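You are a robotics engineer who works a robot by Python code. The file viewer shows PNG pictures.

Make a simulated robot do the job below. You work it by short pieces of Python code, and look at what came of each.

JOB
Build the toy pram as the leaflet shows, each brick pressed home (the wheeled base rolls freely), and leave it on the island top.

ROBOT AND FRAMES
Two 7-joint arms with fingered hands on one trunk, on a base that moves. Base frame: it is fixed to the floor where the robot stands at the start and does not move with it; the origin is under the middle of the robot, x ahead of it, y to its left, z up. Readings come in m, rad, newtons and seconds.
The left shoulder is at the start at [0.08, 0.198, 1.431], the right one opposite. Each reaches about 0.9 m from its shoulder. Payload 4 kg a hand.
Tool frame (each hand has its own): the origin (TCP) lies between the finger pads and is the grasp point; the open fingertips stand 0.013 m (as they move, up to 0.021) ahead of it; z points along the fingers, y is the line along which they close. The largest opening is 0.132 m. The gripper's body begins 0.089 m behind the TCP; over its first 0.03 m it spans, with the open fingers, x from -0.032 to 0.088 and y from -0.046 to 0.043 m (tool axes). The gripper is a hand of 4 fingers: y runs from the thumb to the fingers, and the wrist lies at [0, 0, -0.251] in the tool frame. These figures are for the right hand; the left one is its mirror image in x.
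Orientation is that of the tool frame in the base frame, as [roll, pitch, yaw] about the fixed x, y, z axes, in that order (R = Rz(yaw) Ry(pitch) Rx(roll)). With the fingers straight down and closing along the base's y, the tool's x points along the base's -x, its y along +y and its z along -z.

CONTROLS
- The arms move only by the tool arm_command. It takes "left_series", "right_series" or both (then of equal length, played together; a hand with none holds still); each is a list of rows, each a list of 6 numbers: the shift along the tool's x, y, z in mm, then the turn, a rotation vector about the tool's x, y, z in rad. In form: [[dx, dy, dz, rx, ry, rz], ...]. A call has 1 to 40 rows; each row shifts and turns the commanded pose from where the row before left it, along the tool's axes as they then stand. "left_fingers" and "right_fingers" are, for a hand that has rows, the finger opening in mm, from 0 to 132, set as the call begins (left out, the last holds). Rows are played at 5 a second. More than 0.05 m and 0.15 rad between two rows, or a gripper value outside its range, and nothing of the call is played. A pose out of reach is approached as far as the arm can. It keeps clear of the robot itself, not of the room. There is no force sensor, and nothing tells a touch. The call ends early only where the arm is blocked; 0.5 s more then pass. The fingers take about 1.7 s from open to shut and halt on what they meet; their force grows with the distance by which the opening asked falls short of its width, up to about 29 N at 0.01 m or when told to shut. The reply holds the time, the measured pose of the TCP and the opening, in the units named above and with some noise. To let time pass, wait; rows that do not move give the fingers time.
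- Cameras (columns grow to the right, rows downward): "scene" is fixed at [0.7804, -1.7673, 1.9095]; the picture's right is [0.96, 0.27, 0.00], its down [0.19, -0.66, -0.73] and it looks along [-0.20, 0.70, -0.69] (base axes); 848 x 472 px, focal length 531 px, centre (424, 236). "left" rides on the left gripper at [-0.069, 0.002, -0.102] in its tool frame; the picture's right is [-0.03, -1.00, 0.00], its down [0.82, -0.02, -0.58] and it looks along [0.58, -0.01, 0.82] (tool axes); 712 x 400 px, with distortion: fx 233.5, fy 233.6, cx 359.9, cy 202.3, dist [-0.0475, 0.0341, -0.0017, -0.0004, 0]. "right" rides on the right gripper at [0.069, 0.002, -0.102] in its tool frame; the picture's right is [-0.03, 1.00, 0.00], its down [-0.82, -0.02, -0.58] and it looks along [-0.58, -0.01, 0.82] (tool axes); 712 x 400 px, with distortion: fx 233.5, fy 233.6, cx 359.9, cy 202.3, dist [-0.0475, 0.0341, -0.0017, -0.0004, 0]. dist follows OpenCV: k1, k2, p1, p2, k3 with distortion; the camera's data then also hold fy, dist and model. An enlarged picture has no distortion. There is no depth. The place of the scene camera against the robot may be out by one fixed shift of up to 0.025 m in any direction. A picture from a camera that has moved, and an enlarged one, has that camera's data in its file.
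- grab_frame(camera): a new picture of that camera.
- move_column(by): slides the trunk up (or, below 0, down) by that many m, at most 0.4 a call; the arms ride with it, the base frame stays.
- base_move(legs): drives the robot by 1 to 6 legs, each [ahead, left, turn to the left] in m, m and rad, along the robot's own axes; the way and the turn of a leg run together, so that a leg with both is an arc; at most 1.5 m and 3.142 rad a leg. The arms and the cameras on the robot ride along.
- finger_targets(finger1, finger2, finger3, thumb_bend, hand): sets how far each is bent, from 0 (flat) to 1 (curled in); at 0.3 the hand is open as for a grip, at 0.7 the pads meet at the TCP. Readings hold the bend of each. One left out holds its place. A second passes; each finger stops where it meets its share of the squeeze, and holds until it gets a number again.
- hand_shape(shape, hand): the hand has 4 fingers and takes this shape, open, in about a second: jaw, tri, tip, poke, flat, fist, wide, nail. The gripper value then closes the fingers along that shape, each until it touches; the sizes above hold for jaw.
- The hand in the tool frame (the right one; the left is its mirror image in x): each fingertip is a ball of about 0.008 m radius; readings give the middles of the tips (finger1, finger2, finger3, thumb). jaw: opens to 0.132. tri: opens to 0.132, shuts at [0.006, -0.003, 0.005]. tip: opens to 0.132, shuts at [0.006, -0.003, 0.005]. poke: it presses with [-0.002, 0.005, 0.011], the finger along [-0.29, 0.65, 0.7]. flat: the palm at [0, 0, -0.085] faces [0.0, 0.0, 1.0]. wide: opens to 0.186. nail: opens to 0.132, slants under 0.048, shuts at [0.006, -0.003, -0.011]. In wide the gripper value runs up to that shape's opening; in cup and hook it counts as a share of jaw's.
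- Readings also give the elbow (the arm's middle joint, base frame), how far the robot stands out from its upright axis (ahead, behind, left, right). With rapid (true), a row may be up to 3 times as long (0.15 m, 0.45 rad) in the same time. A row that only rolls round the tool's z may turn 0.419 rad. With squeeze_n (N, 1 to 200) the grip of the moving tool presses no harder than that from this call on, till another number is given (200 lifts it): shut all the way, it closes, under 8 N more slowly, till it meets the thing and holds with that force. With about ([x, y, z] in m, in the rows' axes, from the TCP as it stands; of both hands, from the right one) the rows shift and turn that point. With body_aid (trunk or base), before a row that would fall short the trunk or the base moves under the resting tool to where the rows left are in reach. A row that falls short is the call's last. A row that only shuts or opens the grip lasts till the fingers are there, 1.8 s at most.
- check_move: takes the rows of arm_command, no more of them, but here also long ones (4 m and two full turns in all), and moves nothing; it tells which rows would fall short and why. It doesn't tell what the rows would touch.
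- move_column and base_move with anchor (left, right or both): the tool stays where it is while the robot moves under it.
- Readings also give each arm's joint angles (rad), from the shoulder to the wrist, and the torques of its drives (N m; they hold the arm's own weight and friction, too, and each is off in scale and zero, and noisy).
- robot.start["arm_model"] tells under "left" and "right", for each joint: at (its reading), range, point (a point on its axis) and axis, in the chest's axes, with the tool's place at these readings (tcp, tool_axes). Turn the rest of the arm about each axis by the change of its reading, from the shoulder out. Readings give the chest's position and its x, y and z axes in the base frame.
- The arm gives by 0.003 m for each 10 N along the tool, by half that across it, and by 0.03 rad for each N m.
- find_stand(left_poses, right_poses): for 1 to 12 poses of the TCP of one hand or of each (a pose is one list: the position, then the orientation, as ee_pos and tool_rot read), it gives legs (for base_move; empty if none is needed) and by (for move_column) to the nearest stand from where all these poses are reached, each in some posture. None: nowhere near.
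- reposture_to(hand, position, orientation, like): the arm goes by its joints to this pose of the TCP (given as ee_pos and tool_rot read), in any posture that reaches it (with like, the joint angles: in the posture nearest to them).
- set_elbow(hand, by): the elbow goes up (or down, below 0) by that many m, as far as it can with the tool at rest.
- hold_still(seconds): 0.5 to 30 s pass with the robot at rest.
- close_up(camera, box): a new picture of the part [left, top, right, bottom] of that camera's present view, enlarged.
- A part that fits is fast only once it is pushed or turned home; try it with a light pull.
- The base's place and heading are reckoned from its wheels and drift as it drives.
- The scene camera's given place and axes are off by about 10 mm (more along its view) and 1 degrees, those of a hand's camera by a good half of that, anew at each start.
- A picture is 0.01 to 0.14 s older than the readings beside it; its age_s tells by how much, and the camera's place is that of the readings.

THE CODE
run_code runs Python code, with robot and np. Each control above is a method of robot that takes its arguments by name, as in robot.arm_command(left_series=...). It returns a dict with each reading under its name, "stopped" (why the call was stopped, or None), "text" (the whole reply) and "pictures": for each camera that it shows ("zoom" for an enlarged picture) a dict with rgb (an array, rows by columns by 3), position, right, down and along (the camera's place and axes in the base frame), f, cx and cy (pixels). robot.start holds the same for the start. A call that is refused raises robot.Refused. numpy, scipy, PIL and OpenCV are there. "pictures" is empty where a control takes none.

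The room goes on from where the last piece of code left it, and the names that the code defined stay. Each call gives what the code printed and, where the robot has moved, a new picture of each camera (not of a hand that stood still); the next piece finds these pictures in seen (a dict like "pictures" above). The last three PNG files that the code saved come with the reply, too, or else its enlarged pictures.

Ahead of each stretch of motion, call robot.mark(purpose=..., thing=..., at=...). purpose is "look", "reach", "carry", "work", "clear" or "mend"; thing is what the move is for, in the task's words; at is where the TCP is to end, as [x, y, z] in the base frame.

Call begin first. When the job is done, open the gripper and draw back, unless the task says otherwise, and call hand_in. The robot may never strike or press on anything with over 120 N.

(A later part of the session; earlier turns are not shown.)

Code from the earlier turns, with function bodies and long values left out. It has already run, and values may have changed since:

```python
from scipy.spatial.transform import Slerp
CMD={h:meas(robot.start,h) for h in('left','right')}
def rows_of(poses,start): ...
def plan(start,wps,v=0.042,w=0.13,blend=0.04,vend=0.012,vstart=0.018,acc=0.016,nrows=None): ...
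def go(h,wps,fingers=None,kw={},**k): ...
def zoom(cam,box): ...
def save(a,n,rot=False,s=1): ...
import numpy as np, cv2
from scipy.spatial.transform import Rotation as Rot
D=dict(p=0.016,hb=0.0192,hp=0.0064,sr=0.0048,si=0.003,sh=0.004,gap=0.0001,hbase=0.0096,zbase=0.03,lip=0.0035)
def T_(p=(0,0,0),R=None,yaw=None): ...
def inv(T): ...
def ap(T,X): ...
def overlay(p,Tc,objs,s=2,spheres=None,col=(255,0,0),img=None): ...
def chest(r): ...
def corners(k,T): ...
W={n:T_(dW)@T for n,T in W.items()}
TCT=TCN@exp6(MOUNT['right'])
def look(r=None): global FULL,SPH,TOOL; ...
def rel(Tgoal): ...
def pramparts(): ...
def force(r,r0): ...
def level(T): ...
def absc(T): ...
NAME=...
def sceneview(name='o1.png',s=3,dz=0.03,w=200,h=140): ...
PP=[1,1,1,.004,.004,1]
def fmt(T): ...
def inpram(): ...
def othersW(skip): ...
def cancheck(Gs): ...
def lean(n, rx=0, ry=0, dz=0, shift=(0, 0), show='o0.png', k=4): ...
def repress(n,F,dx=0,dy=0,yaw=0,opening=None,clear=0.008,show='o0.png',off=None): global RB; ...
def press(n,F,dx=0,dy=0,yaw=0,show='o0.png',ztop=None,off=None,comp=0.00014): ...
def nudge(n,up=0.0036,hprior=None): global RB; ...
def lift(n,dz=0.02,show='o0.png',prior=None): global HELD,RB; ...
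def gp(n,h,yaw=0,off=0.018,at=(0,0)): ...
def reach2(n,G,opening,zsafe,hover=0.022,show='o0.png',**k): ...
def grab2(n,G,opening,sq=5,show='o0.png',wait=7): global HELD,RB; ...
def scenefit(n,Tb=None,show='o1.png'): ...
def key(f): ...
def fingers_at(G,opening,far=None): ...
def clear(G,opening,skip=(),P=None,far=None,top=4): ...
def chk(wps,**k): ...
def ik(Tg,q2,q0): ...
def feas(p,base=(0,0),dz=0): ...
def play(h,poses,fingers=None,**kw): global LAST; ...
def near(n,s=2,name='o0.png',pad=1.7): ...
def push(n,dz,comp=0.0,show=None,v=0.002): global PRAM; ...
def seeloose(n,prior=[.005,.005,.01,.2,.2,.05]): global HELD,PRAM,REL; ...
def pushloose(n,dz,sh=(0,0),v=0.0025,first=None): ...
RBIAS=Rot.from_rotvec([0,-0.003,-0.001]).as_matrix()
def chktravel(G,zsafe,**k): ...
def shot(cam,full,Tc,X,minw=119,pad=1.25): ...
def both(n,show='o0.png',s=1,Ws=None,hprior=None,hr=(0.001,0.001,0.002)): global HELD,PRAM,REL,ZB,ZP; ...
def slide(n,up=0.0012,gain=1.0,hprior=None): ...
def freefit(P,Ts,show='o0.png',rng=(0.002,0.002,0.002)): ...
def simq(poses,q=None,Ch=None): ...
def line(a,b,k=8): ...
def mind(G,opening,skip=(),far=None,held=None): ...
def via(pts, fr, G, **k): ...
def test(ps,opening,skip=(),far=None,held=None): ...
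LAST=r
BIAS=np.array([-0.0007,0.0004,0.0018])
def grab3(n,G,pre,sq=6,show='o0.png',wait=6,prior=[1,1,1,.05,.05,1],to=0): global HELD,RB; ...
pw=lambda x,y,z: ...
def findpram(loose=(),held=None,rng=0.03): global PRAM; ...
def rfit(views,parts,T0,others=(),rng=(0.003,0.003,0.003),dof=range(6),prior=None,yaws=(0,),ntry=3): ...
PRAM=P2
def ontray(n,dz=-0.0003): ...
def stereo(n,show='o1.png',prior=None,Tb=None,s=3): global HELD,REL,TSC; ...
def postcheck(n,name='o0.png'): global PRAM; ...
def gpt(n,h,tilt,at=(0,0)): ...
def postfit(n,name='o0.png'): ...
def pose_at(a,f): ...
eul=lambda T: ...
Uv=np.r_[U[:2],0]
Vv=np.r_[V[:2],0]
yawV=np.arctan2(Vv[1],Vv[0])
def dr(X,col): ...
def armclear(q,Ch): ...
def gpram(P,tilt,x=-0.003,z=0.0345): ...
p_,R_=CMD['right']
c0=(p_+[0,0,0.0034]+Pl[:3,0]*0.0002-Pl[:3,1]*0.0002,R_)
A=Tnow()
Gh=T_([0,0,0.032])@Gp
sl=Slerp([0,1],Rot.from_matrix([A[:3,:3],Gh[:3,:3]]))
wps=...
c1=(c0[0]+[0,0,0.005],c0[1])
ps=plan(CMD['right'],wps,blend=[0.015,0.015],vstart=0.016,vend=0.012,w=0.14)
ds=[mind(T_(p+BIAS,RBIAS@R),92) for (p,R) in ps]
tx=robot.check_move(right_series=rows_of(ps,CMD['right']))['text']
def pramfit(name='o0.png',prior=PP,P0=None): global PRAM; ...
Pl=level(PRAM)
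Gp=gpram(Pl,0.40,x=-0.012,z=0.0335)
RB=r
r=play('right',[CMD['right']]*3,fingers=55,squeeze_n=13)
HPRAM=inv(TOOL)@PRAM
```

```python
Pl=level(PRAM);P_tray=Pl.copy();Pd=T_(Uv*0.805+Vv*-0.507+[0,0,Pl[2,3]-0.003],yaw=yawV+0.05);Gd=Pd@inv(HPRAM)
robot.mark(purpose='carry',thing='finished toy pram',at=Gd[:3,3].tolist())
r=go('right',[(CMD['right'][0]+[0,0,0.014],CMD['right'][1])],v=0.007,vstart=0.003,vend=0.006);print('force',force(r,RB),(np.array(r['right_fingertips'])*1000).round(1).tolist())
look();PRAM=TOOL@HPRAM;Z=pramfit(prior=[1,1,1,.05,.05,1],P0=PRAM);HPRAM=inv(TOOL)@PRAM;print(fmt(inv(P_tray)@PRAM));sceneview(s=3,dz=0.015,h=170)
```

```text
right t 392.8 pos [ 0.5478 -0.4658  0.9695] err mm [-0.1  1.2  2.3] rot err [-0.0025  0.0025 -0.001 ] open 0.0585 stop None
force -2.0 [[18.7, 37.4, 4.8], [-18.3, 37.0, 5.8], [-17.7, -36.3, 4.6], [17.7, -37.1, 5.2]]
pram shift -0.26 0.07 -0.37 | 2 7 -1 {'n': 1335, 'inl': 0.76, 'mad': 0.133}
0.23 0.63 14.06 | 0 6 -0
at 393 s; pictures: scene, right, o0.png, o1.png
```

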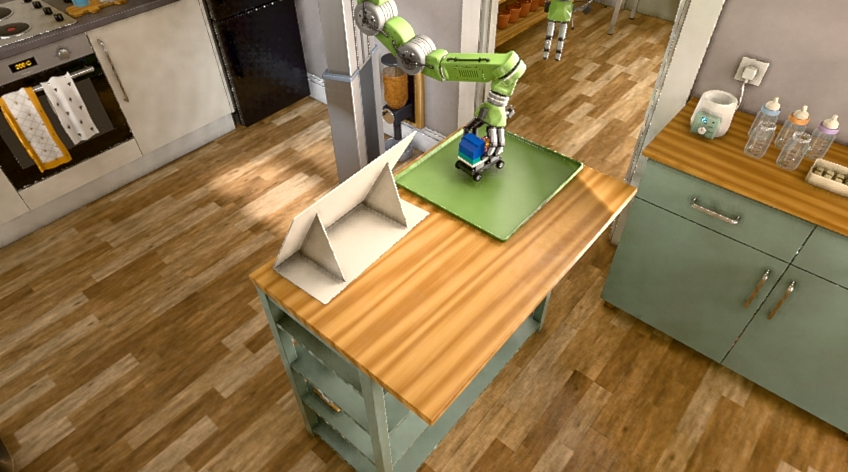

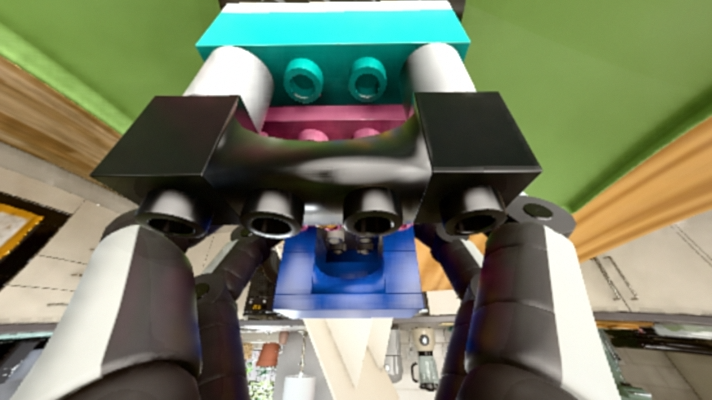

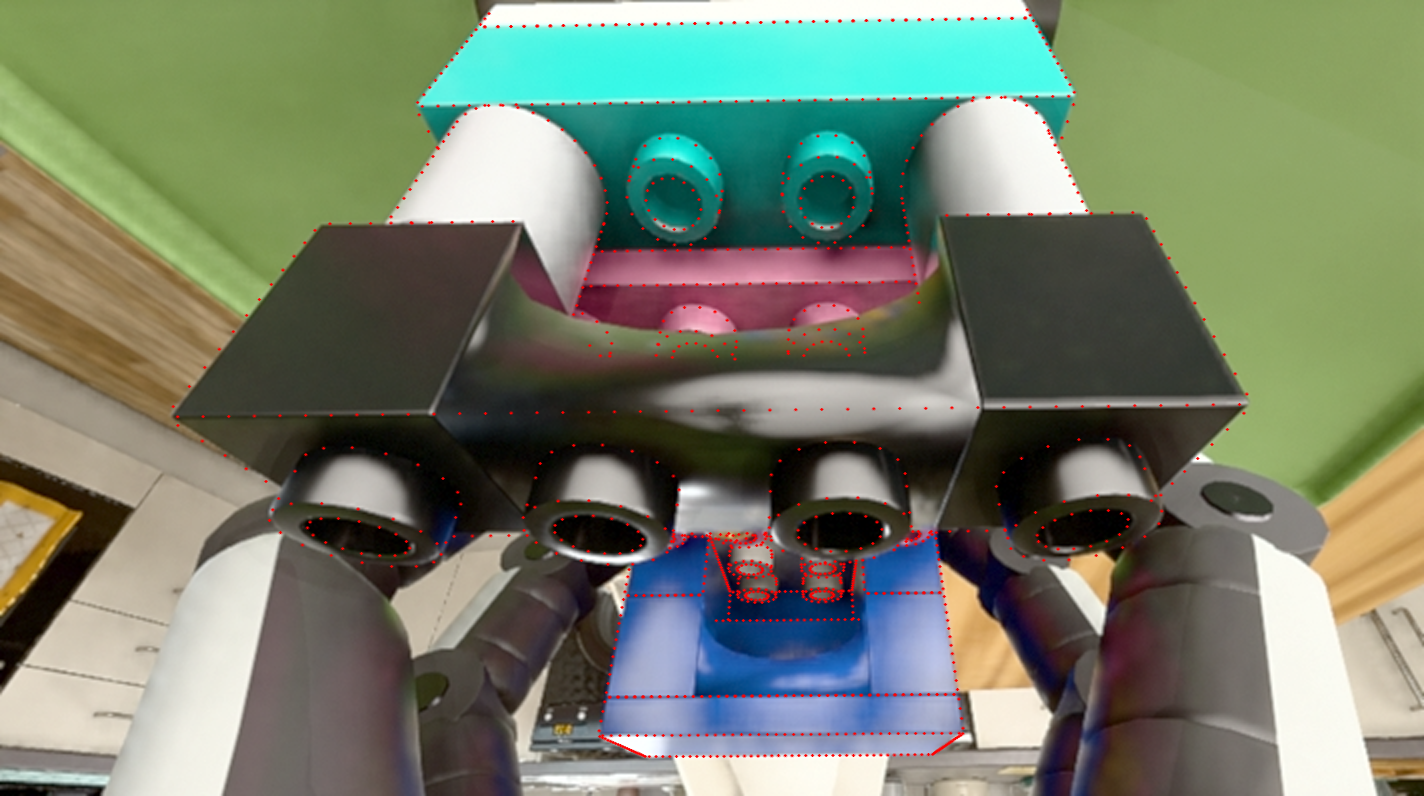

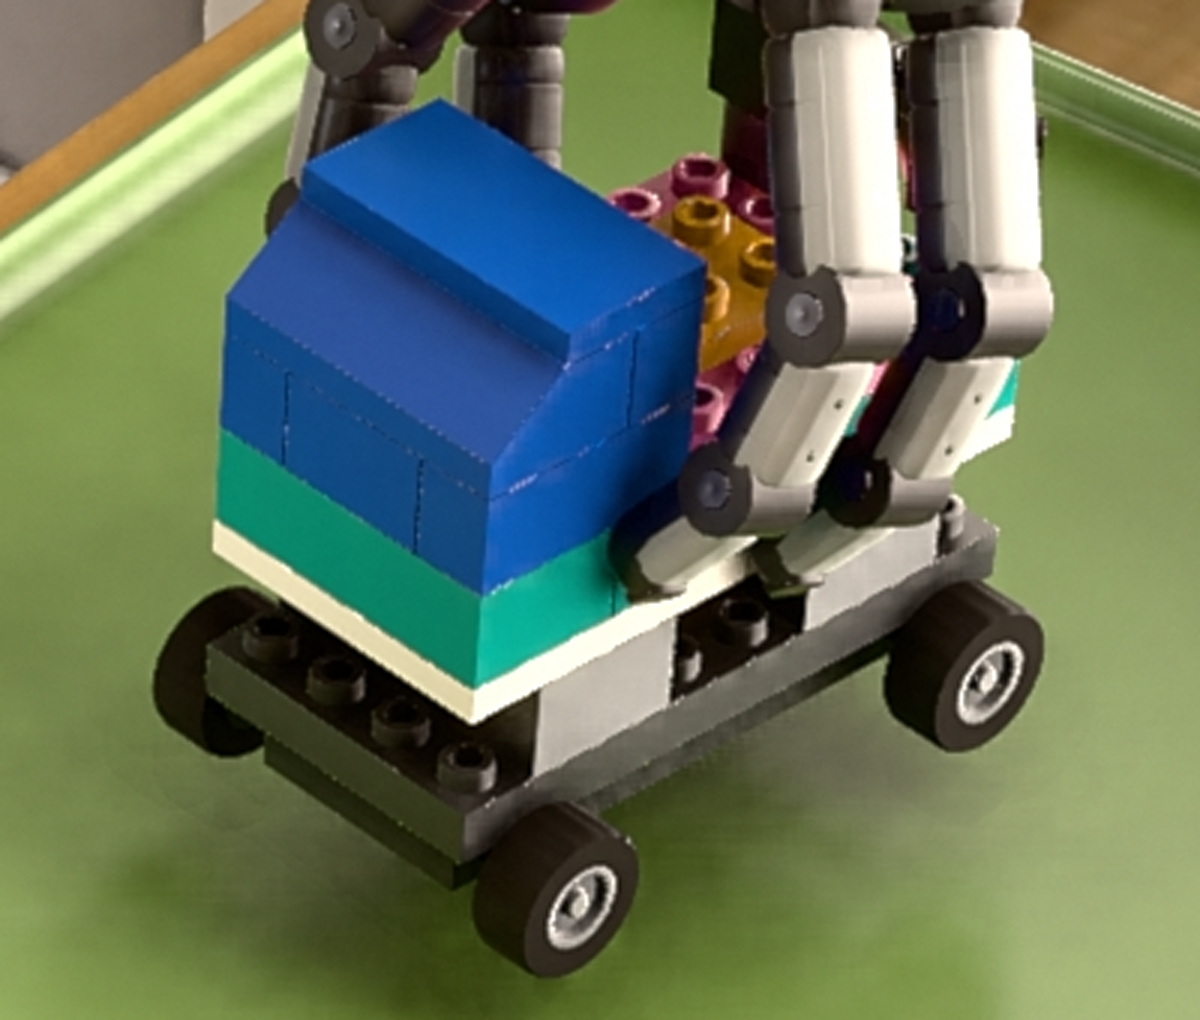

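```python
Gd=Pd@inv(HPRAM);zc=Gd[2,3]+0.040;a=TOOL[:3,3]
P1=a+(Uv*0.01-Vv*0.01);P1[2]=zc
P2=Uv*0.795+Vv*-0.34;P2[2]=zc
P3=Gd[:3,3].copy();P3[2]=zc
ps=via([P1,P2,P3],[0.05,0.7,1.0],T_([0,0,0.010])@Gd,blend=[0.02,0.06,0.02],v=0.030,acc=0.008,vstart=0.006,vend=0.005)
tx=robot.check_move(right_series=rows_of(ps,CMD['right']))['text'];print(len(ps),tx[:400])
qs=simq(ps);Ch=chest(LAST);print([round(float(armclear(q,Ch)[0].min()),3) for q in qs]);print(qs[-1].round(2),armclear(qs[-1],Ch)[1].round(3))
for p,R in ps:
    P=T_(p+BIAS,RBIAS@R)@HPRAM;X=ap(P,[[sx*0.066,sy*0.048,-0.032] for sx in(1,-1) for sy in(1,-1)]);print('u %.3f..%.3f v %.3f..%.3f z %.3f'%((X@Uv).min(),(X@Uv).max(),(X@Vv).min(),(X@Vv).max(),X[:,2].min()))
```

```text
16 every row is in reach
right fingertips at the last pose, as now bent (base frame): [[0.568, -0.798, 0.954], [0.556, -0.828, 0.968], [0.487, -0.802, 0.968], [0.499, -0.771, 0.954]]
[0.285, 0.275, 0.26, 0.246, 0.233, 0.222, 0.211, 0.199, 0.186, 0.172, 0.155, 0.138, 0.122, 0.111, 0.104, 0.101]
[0.84 0.81 0.18 0.49 2.32 1.57 2.27] [[ 0.174 -0.275  1.433]
 [ 0.256 -0.366  1.317]
 [ 0.363 -0.485  1.256]
 [ 0.426 -0.555  1.211]
 [ 0.564 -0.709  1.194]
 [ 0.554 -0.734  1.129]
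 [ 0.529 -0.798  0.961]]
u 0.635..0.752 v -0.273..-0.126 z 0.907
u 0.643..0.759 v -0.280..-0.134 z 0.919
u 0.658..0.772 v -0.297..-0.153 z 0.923
u 0.677..0.787 v -0.319..-0.177 z 0.923
u 0.696..0.803 v -0.340..-0.200 z 0.923
u 0.714..0.818 v -0.362..-0.224 z 0.923
u 0.730..0.830 v -0.385..-0.250 z 0.923
u 0.741..0.839 v -0.410..-0.277 z 0.923
u 0.748..0.844 v -0.437..-0.305 z 0.923
u 0.750..0.847 v -0.466..-0.333 z 0.923
u 0.751..0.850 v -0.495..-0.361 z 0.923
u 0.752..0.852 v -0.524..-0.389 z 0.923
u 0.753..0.854 v -0.552..-0.416 z 0.923
u 0.754..0.856 v -0.573..-0.436 z 0.916
u 0.754..0.856 v -0.575..-0.439 z 0.901
u 0.754..0.856 v -0.575..-0.439 z 0.893
at 393 s; pictures: scene
```

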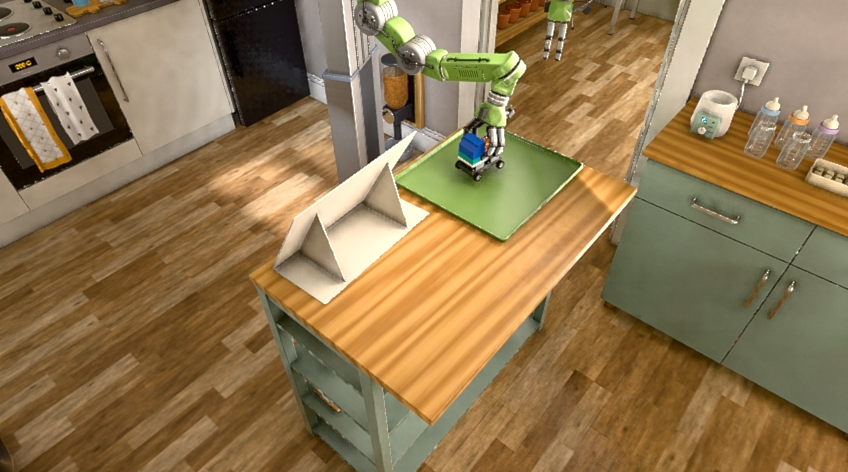

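```python
Pd=T_(Uv*0.805+Vv*-0.511+[0,0,P_tray[2,3]-0.003],yaw=yawV+0.05);Gd=Pd@inv(HPRAM);P3=Gd[:3,3].copy();P3[2]=zc
ps=via([P1,P2,P3],[0.05,0.7,1.0],T_([0,0,0.014])@Gd,blend=[0.02,0.06,0.018],v=0.030,acc=0.008,vstart=0.006,vend=0.005)
assert 'every row is in reach' in robot.check_move(right_series=rows_of(ps,CMD['right']))['text']
robot.mark(purpose='carry',thing='finished toy pram',at=Gd[:3,3].tolist())
r=play('right',ps);RB=r;print((np.array(r['right_fingertips'])*1000).round(1).tolist(),r['right_joint angles'],r['chest position'],armclear(np.array(r['right_joint angles']),chest(r))[0].round(3))
look();PRAM=TOOL@HPRAM;Z=pramfit(prior=[1,1,1,.05,.05,1],P0=PRAM);HPRAM=inv(TOOL)@PRAM;print(fmt(inv(Pd)@PRAM))
z=zoom('scene',[380,130,560,290]) if False else robot.close_up(camera='scene',box=[360,120,610,290])['pictures']['zoom'];save(z['rgb'],'o1.png',s=2)
```

```text
right t 396.3 pos [ 0.5286 -0.8015  0.9697] err mm [0.8 0.6 4.5] rot err [-0.0031  0.0017 -0.0003] open 0.0585 stop None
[[18.7, 37.4, 4.8], [-18.3, 37.0, 5.8], [-17.7, -36.3, 4.6], [17.7, -37.1, 5.2]] [0.846, 0.787, 0.197, 0.552, 2.3, 1.623, 2.222] [0.098, -0.0792, 1.4329] [0.386 0.222 0.132 0.101 0.148 0.148]
pram shift -0.17 -0.11 -0.29 | 0 5 -1 {'n': 1365, 'inl': 0.73, 'mad': 0.146}
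-0.43 -1.16 16.41 | 5 10 -1
at 396 s; pictures: scene, right, o0.png, o1.png
```

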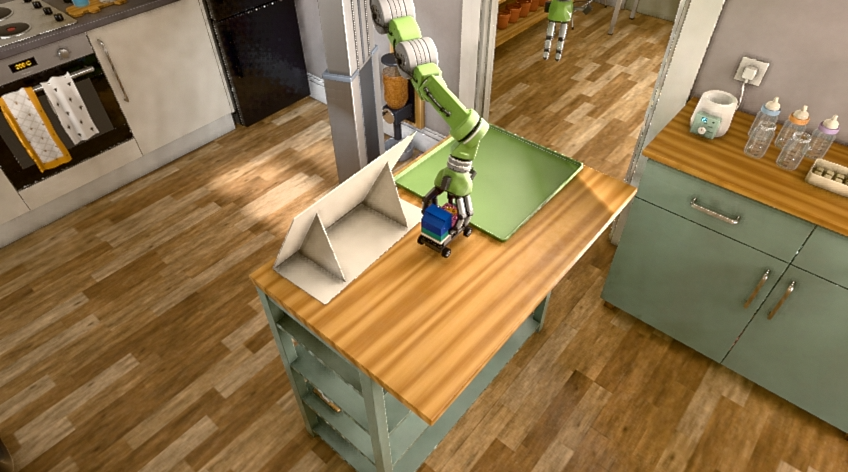

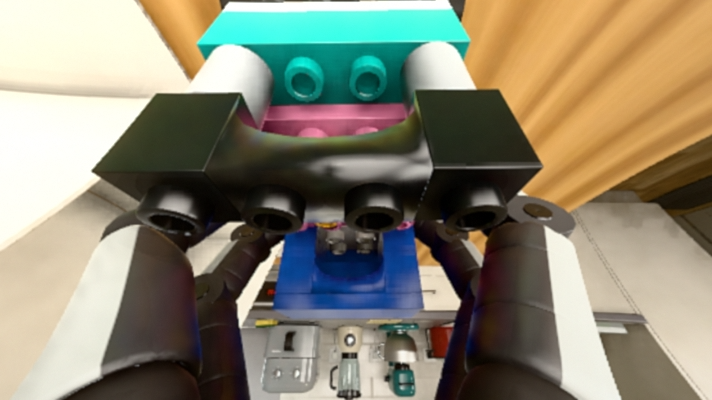

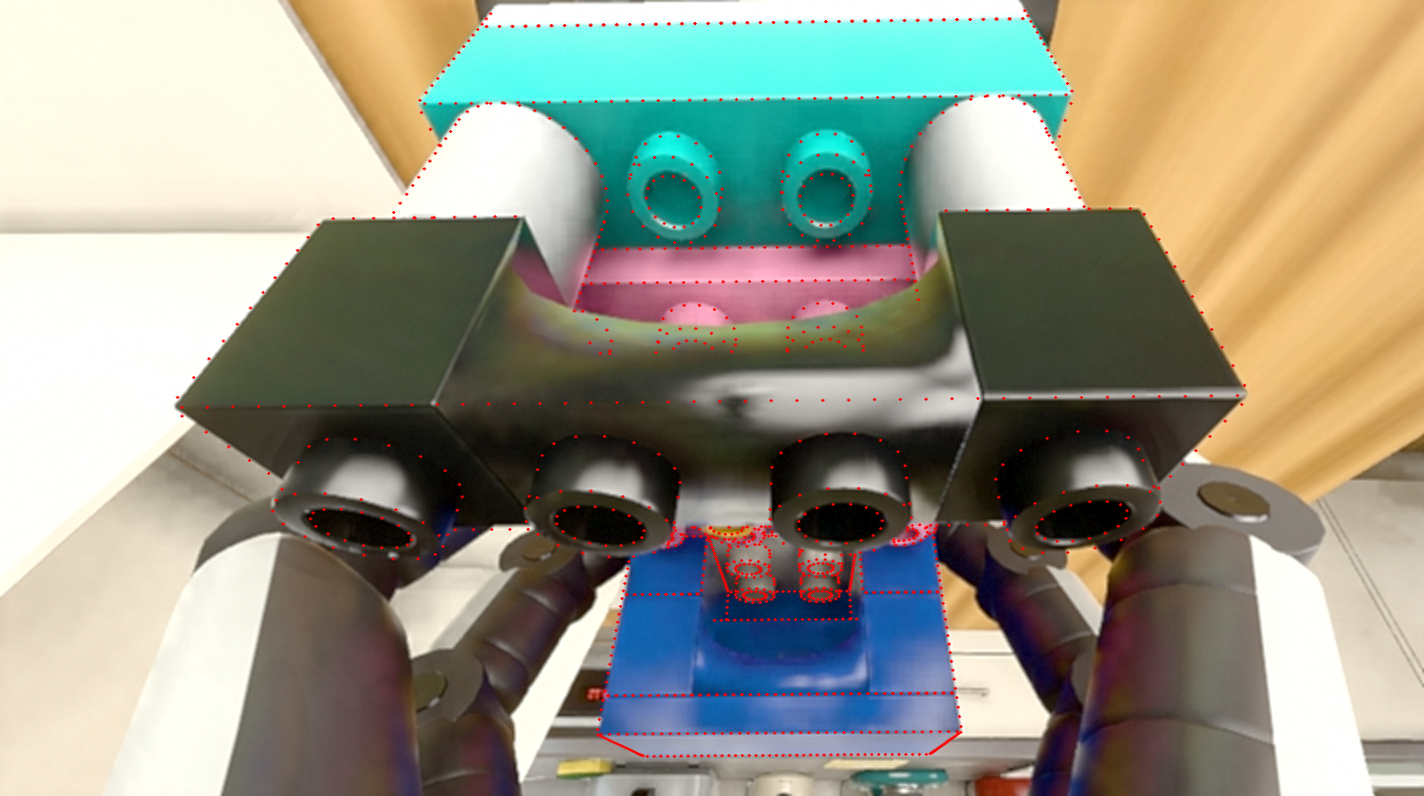

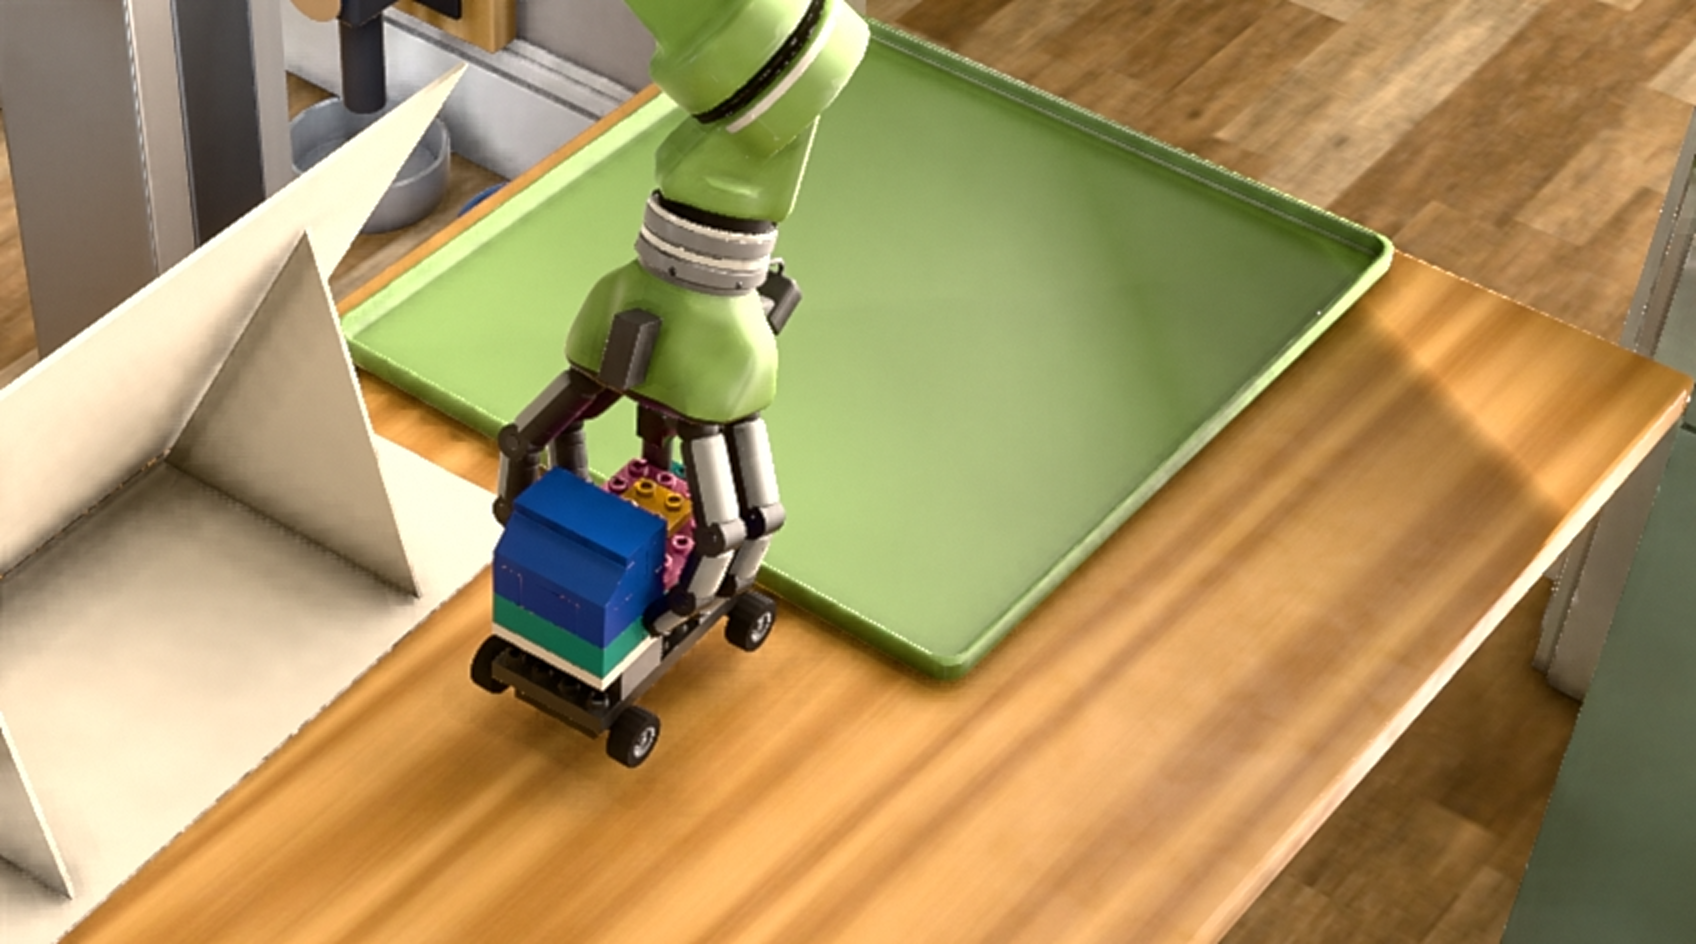

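```python
Pn=level(PRAM);Pn[2,3]=Pd[2,3]-0.0012;c=rel(Pn@inv(HPRAM));print((c[0]-CMD['right'][0])*1000)
r=go('right',[c],v=0.006,vstart=0.005,vend=0.0015,acc=0.002);print('force',force(r,RB),(np.array(r['right_fingertips'])*1000).round(1).tolist())
look();PRAM=TOOL@HPRAM;Z=pramfit(prior=[1,1,1,.05,.05,1],P0=PRAM);print(fmt(inv(Pd)@PRAM));sceneview(s=2,dz=0.015,h=200,w=260)
```

```text
[ -0.2509602   -0.23710018 -17.70858153]
right t 398.0 pos [ 0.528  -0.8007  0.9523] err mm [0.4 1.6 4.9] rot err [-0.0062  0.0027 -0.0003] open 0.0585 stop None
force -0.5 [[18.7, 37.4, 4.8], [-18.3, 37.0, 5.8], [-17.7, -36.3, 4.6], [17.7, -37.1, 5.2]]
pram shift -0.01 0.11 -0.01 | 1 1 -1 {'n': 1366, 'inl': 0.76, 'mad': 0.142}
0.38 -0.79 -0.35 | 1 4 -2
at 398 s; pictures: scene, right, o0.png, o1.png
```

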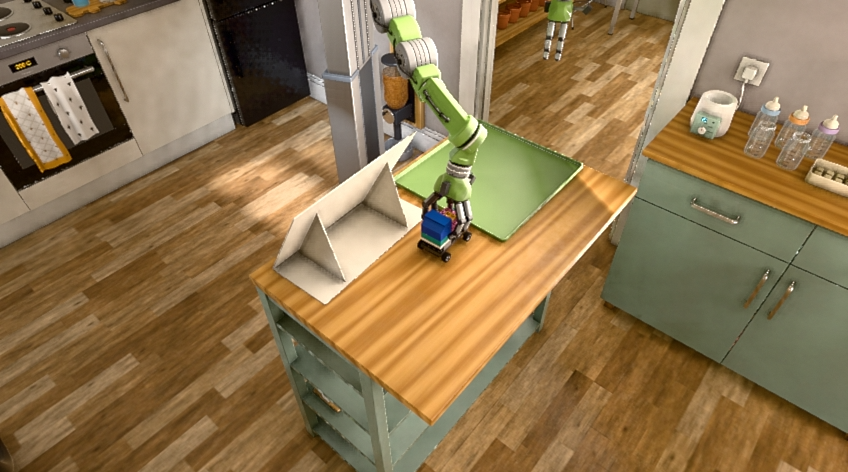

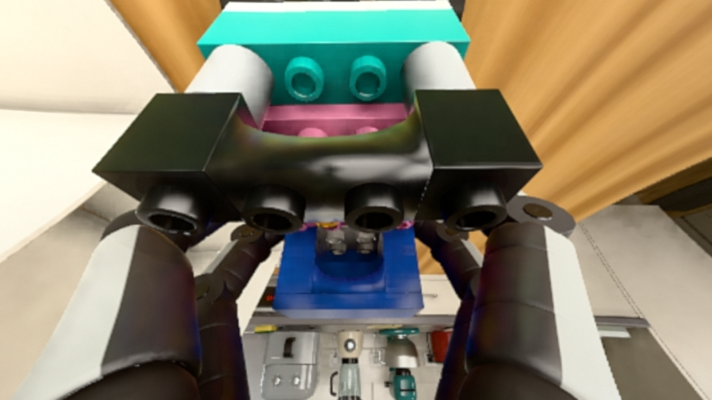

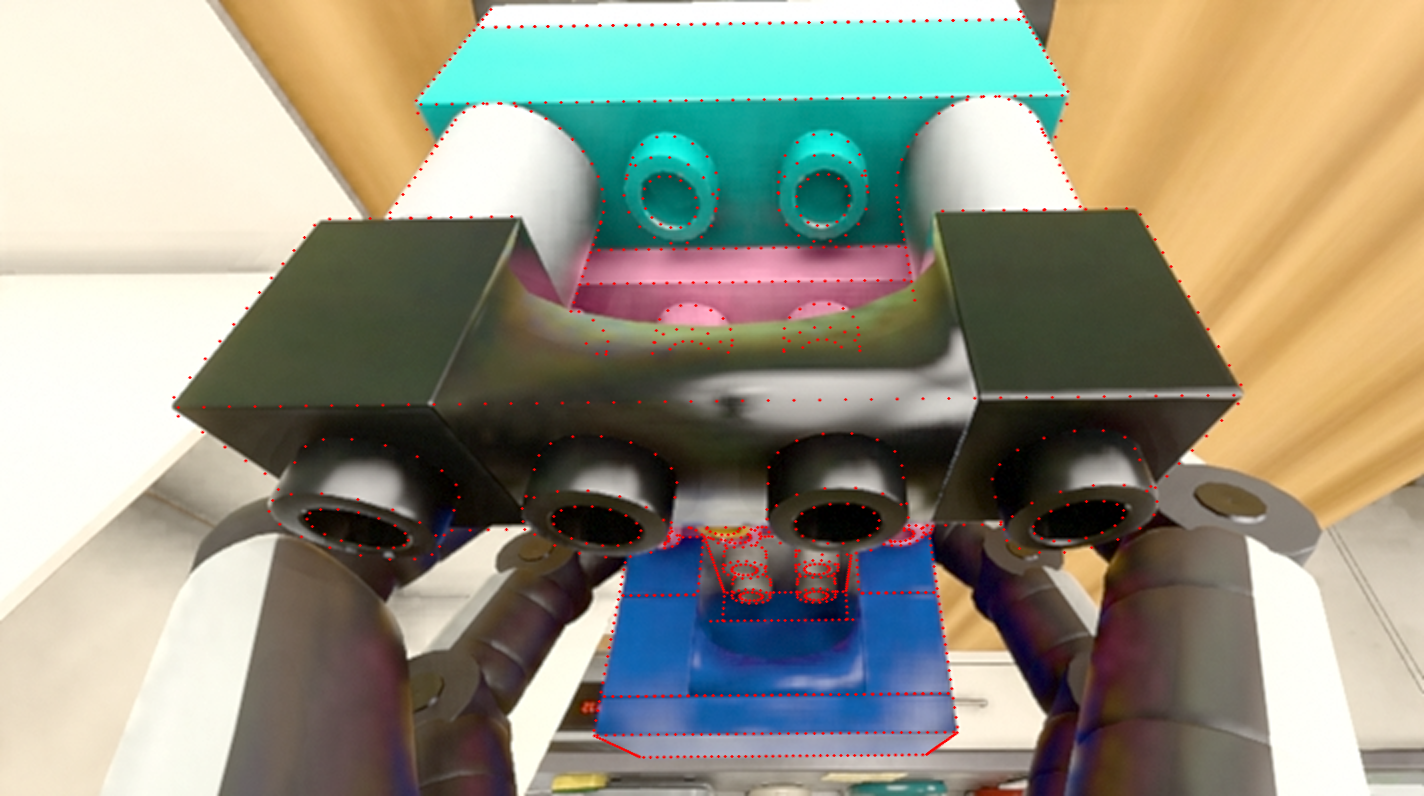

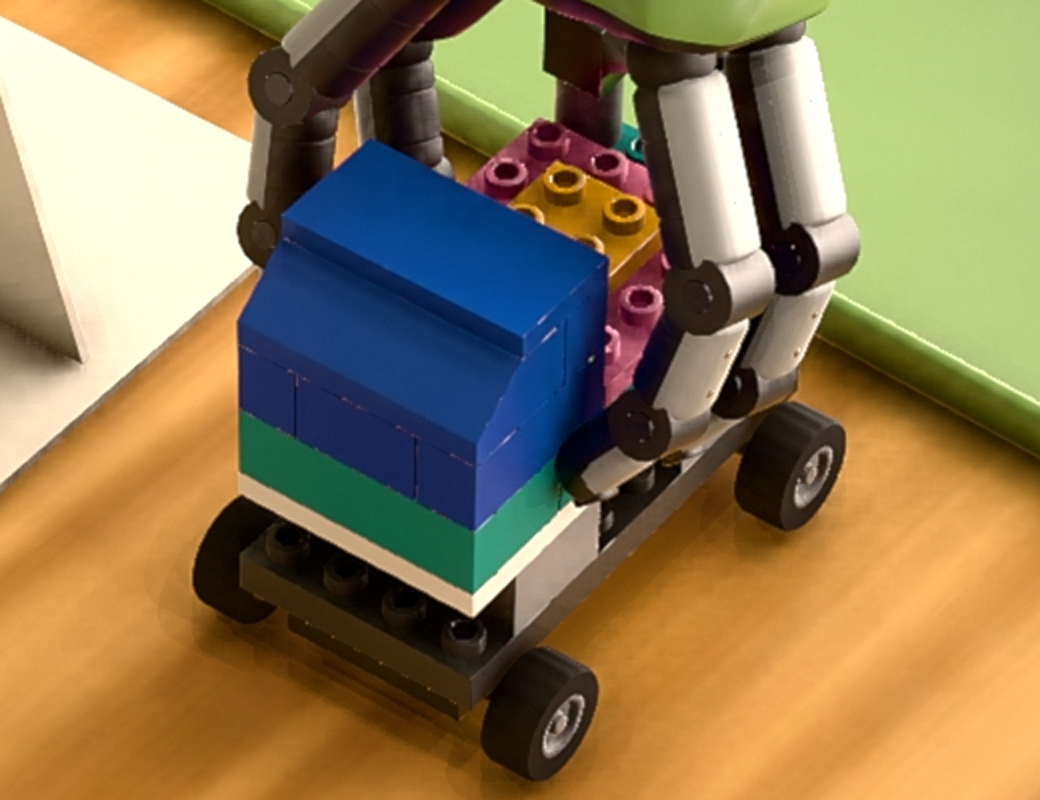

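```python
p_,R_=CMD['right'];R1=r
r=play('right',[(p_-[0,0,0.0018],R_),(p_-[0,0,0.0035],R_)]);print('force',force(r,RB),force(r,R1),r['right_joint torques'],R1['right_joint torques'],RB['right_joint torques'])
look();PRAM=TOOL@HPRAM;Z=pramfit(prior=[1,1,1,.05,.05,1],P0=PRAM);print(fmt(inv(Pd)@PRAM));sceneview(s=2,dz=0.015,h=200,w=260)
```

```text
right t 398.7 pos [ 0.5273 -0.8028  0.9505] err mm [-0.3 -0.5  6.6] rot err [-0.0065  0.0019  0.    ] open 0.0585 stop None
force 1.6 2.1 [-0.59, 19.51, 12.19, 5.98, -0.3, -0.39, 0.16] [-0.36, 20.19, 13.8, 7.13, -0.62, -0.32, 0.1] [-0.07, 19.76, 13.59, 7.17, -0.52, -0.3, 0.09]
pram shift 0.23 0.27 0.37 | 0 -6 -0 {'n': 1333, 'inl': 0.75, 'mad': 0.136}
-0.12 -0.26 -2.29 | -1 -2 -1
at 399 s; pictures: scene, o0.png, o1.png
```

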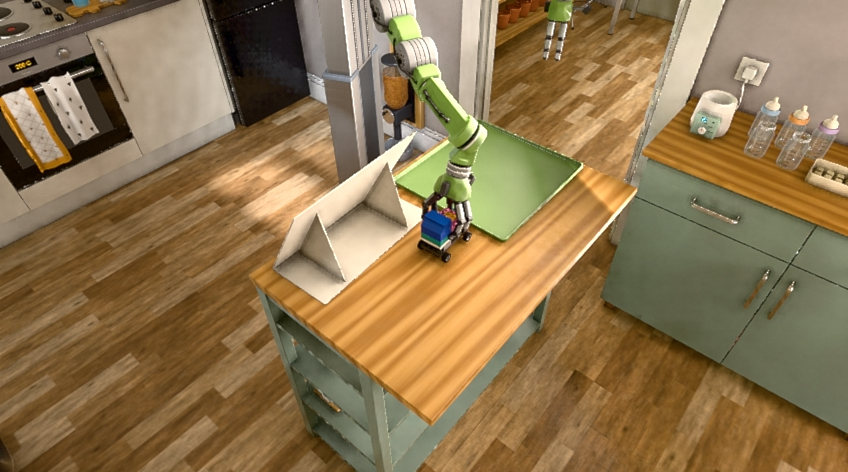

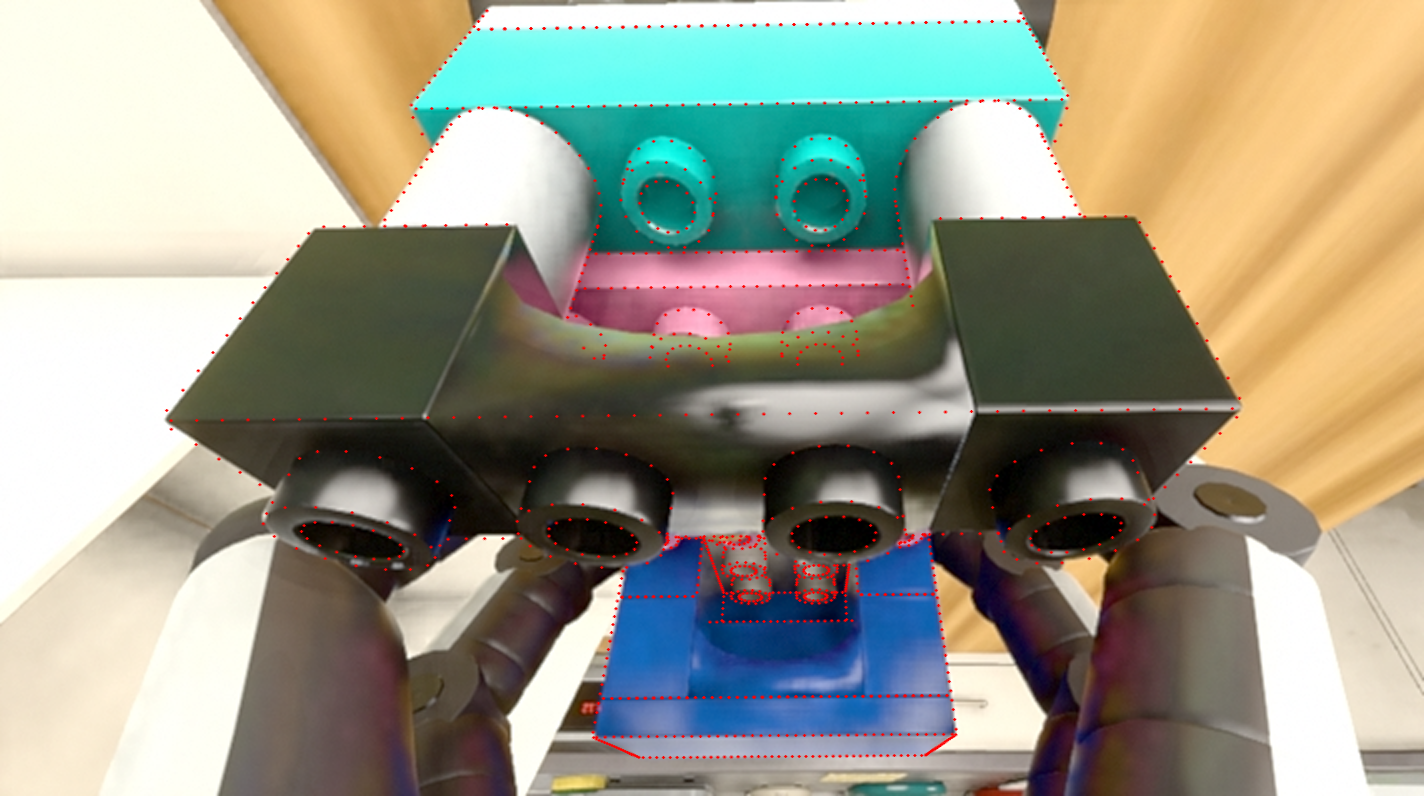

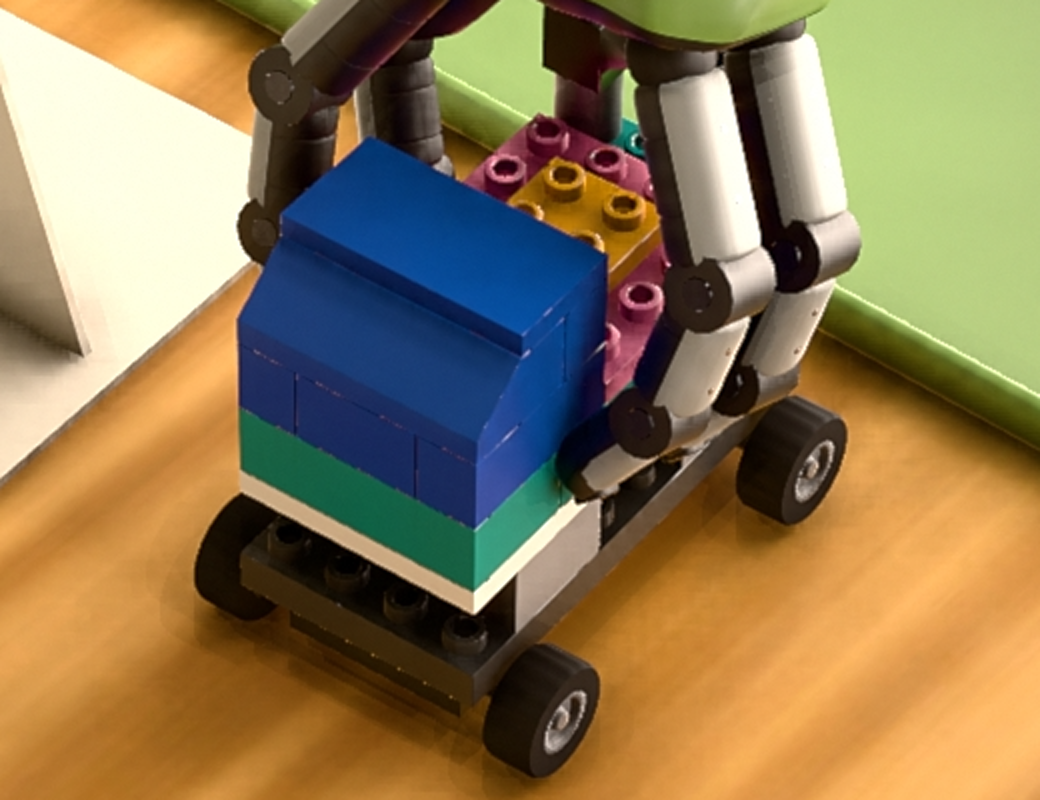

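```python
PRAM=level(PRAM);W['base']=PRAM@T_([0,0,-D['hbase']]);Pl=PRAM.copy();p_,R_=CMD['right'];P_set=PRAM.copy()
end=p_+[0,0,0.135]+Vv*0.15-Uv*0.05
ps=plan(CMD['right'],[(p_+[0,0,0.115]+Pl[:3,0]*0.012,R_),(end,R_)],blend=0.035,vstart=0.010,vend=0.012)
ds=[mind(T_(p+BIAS,RBIAS@R),92) for p,R in ps];print(ds);tx=robot.check_move(right_series=rows_of(ps,CMD['right']))['text'];print(tx[:30])
qs=simq(ps);cl=[round(float(armclear(q,chest(LAST))[0].min()),3) for q in qs];print(cl,qs[:,1].round(2))
assert 'every row is in reach' in tx and min(d for d,m in ds)>=10 and min(cl)>0.09
robot.mark(purpose='clear',thing='finished toy pram',at=(end+BIAS).tolist())
r=play('right',[CMD['right']]*2,fingers=92);print((np.array(r['right_fingertips'])*1000).round(1).tolist())
look();Z=pramfit();print(fmt(inv(P_set)@PRAM))
if abs((inv(P_set)@PRAM)[1,3])<0.004 and abs((inv(P_set)@PRAM)[0,3])<0.006 and r['right_opening']>0.085:
    r=play('right',ps);look();findpram(rng=0.01);Z=pramfit();print(fmt(inv(P_set)@PRAM));sceneview(s=3,dz=0.03,h=190,w=220)
```

```text
[(13, 'b13b'), (13, 'barch'), (29, 'tile'), (46, 'karch'), (50, 'karch'), (68, 'karch'), (82, 'karch'), (93, 'karch')]
every row is in reach
right fi
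[0.098, 0.111, 0.13, 0.144, 0.133, 0.129, 0.133, 0.138] [0.83 0.76 0.7  0.6  0.46 0.33 0.24 0.19]
right t 400.6 pos [ 0.5276 -0.8024  0.9491] err mm [ 0.  -0.1  5.2] rot err [-0.0062  0.0027 -0.0003] open 0.0909 stop None
[[17.8, 53.3, 5.1], [-17.7, 54.3, 5.6], [-18.3, -53.1, 5.6], [17.9, -54.0, 5.0]]
pram shift 0.03 0.39 0.44 | 0 -2 0 {'n': 1245, 'inl': 0.75, 'mad': 0.12}
0.03 0.39 0.44 | 0 -2 0
right t 403.2 pos [ 0.5438 -0.644   1.0825] err mm [1.4 0.9 3.6] rot err [-0.0062  0.0027 -0.0003] open 0.0909 stop None
roll search: dx -1 dy -2 mm, score 0.439; next best 0.326 at 5
POOR FIT
pram shift -0.32 0.18 -1.20 | 4 -1 3 {'n': 2719, 'inl': 0.61, 'mad': 0.182}
-1.29 -1.43 -0.76 | 4 -1 3
at 403 s; pictures: scene, right, o0.png, o1.png
```

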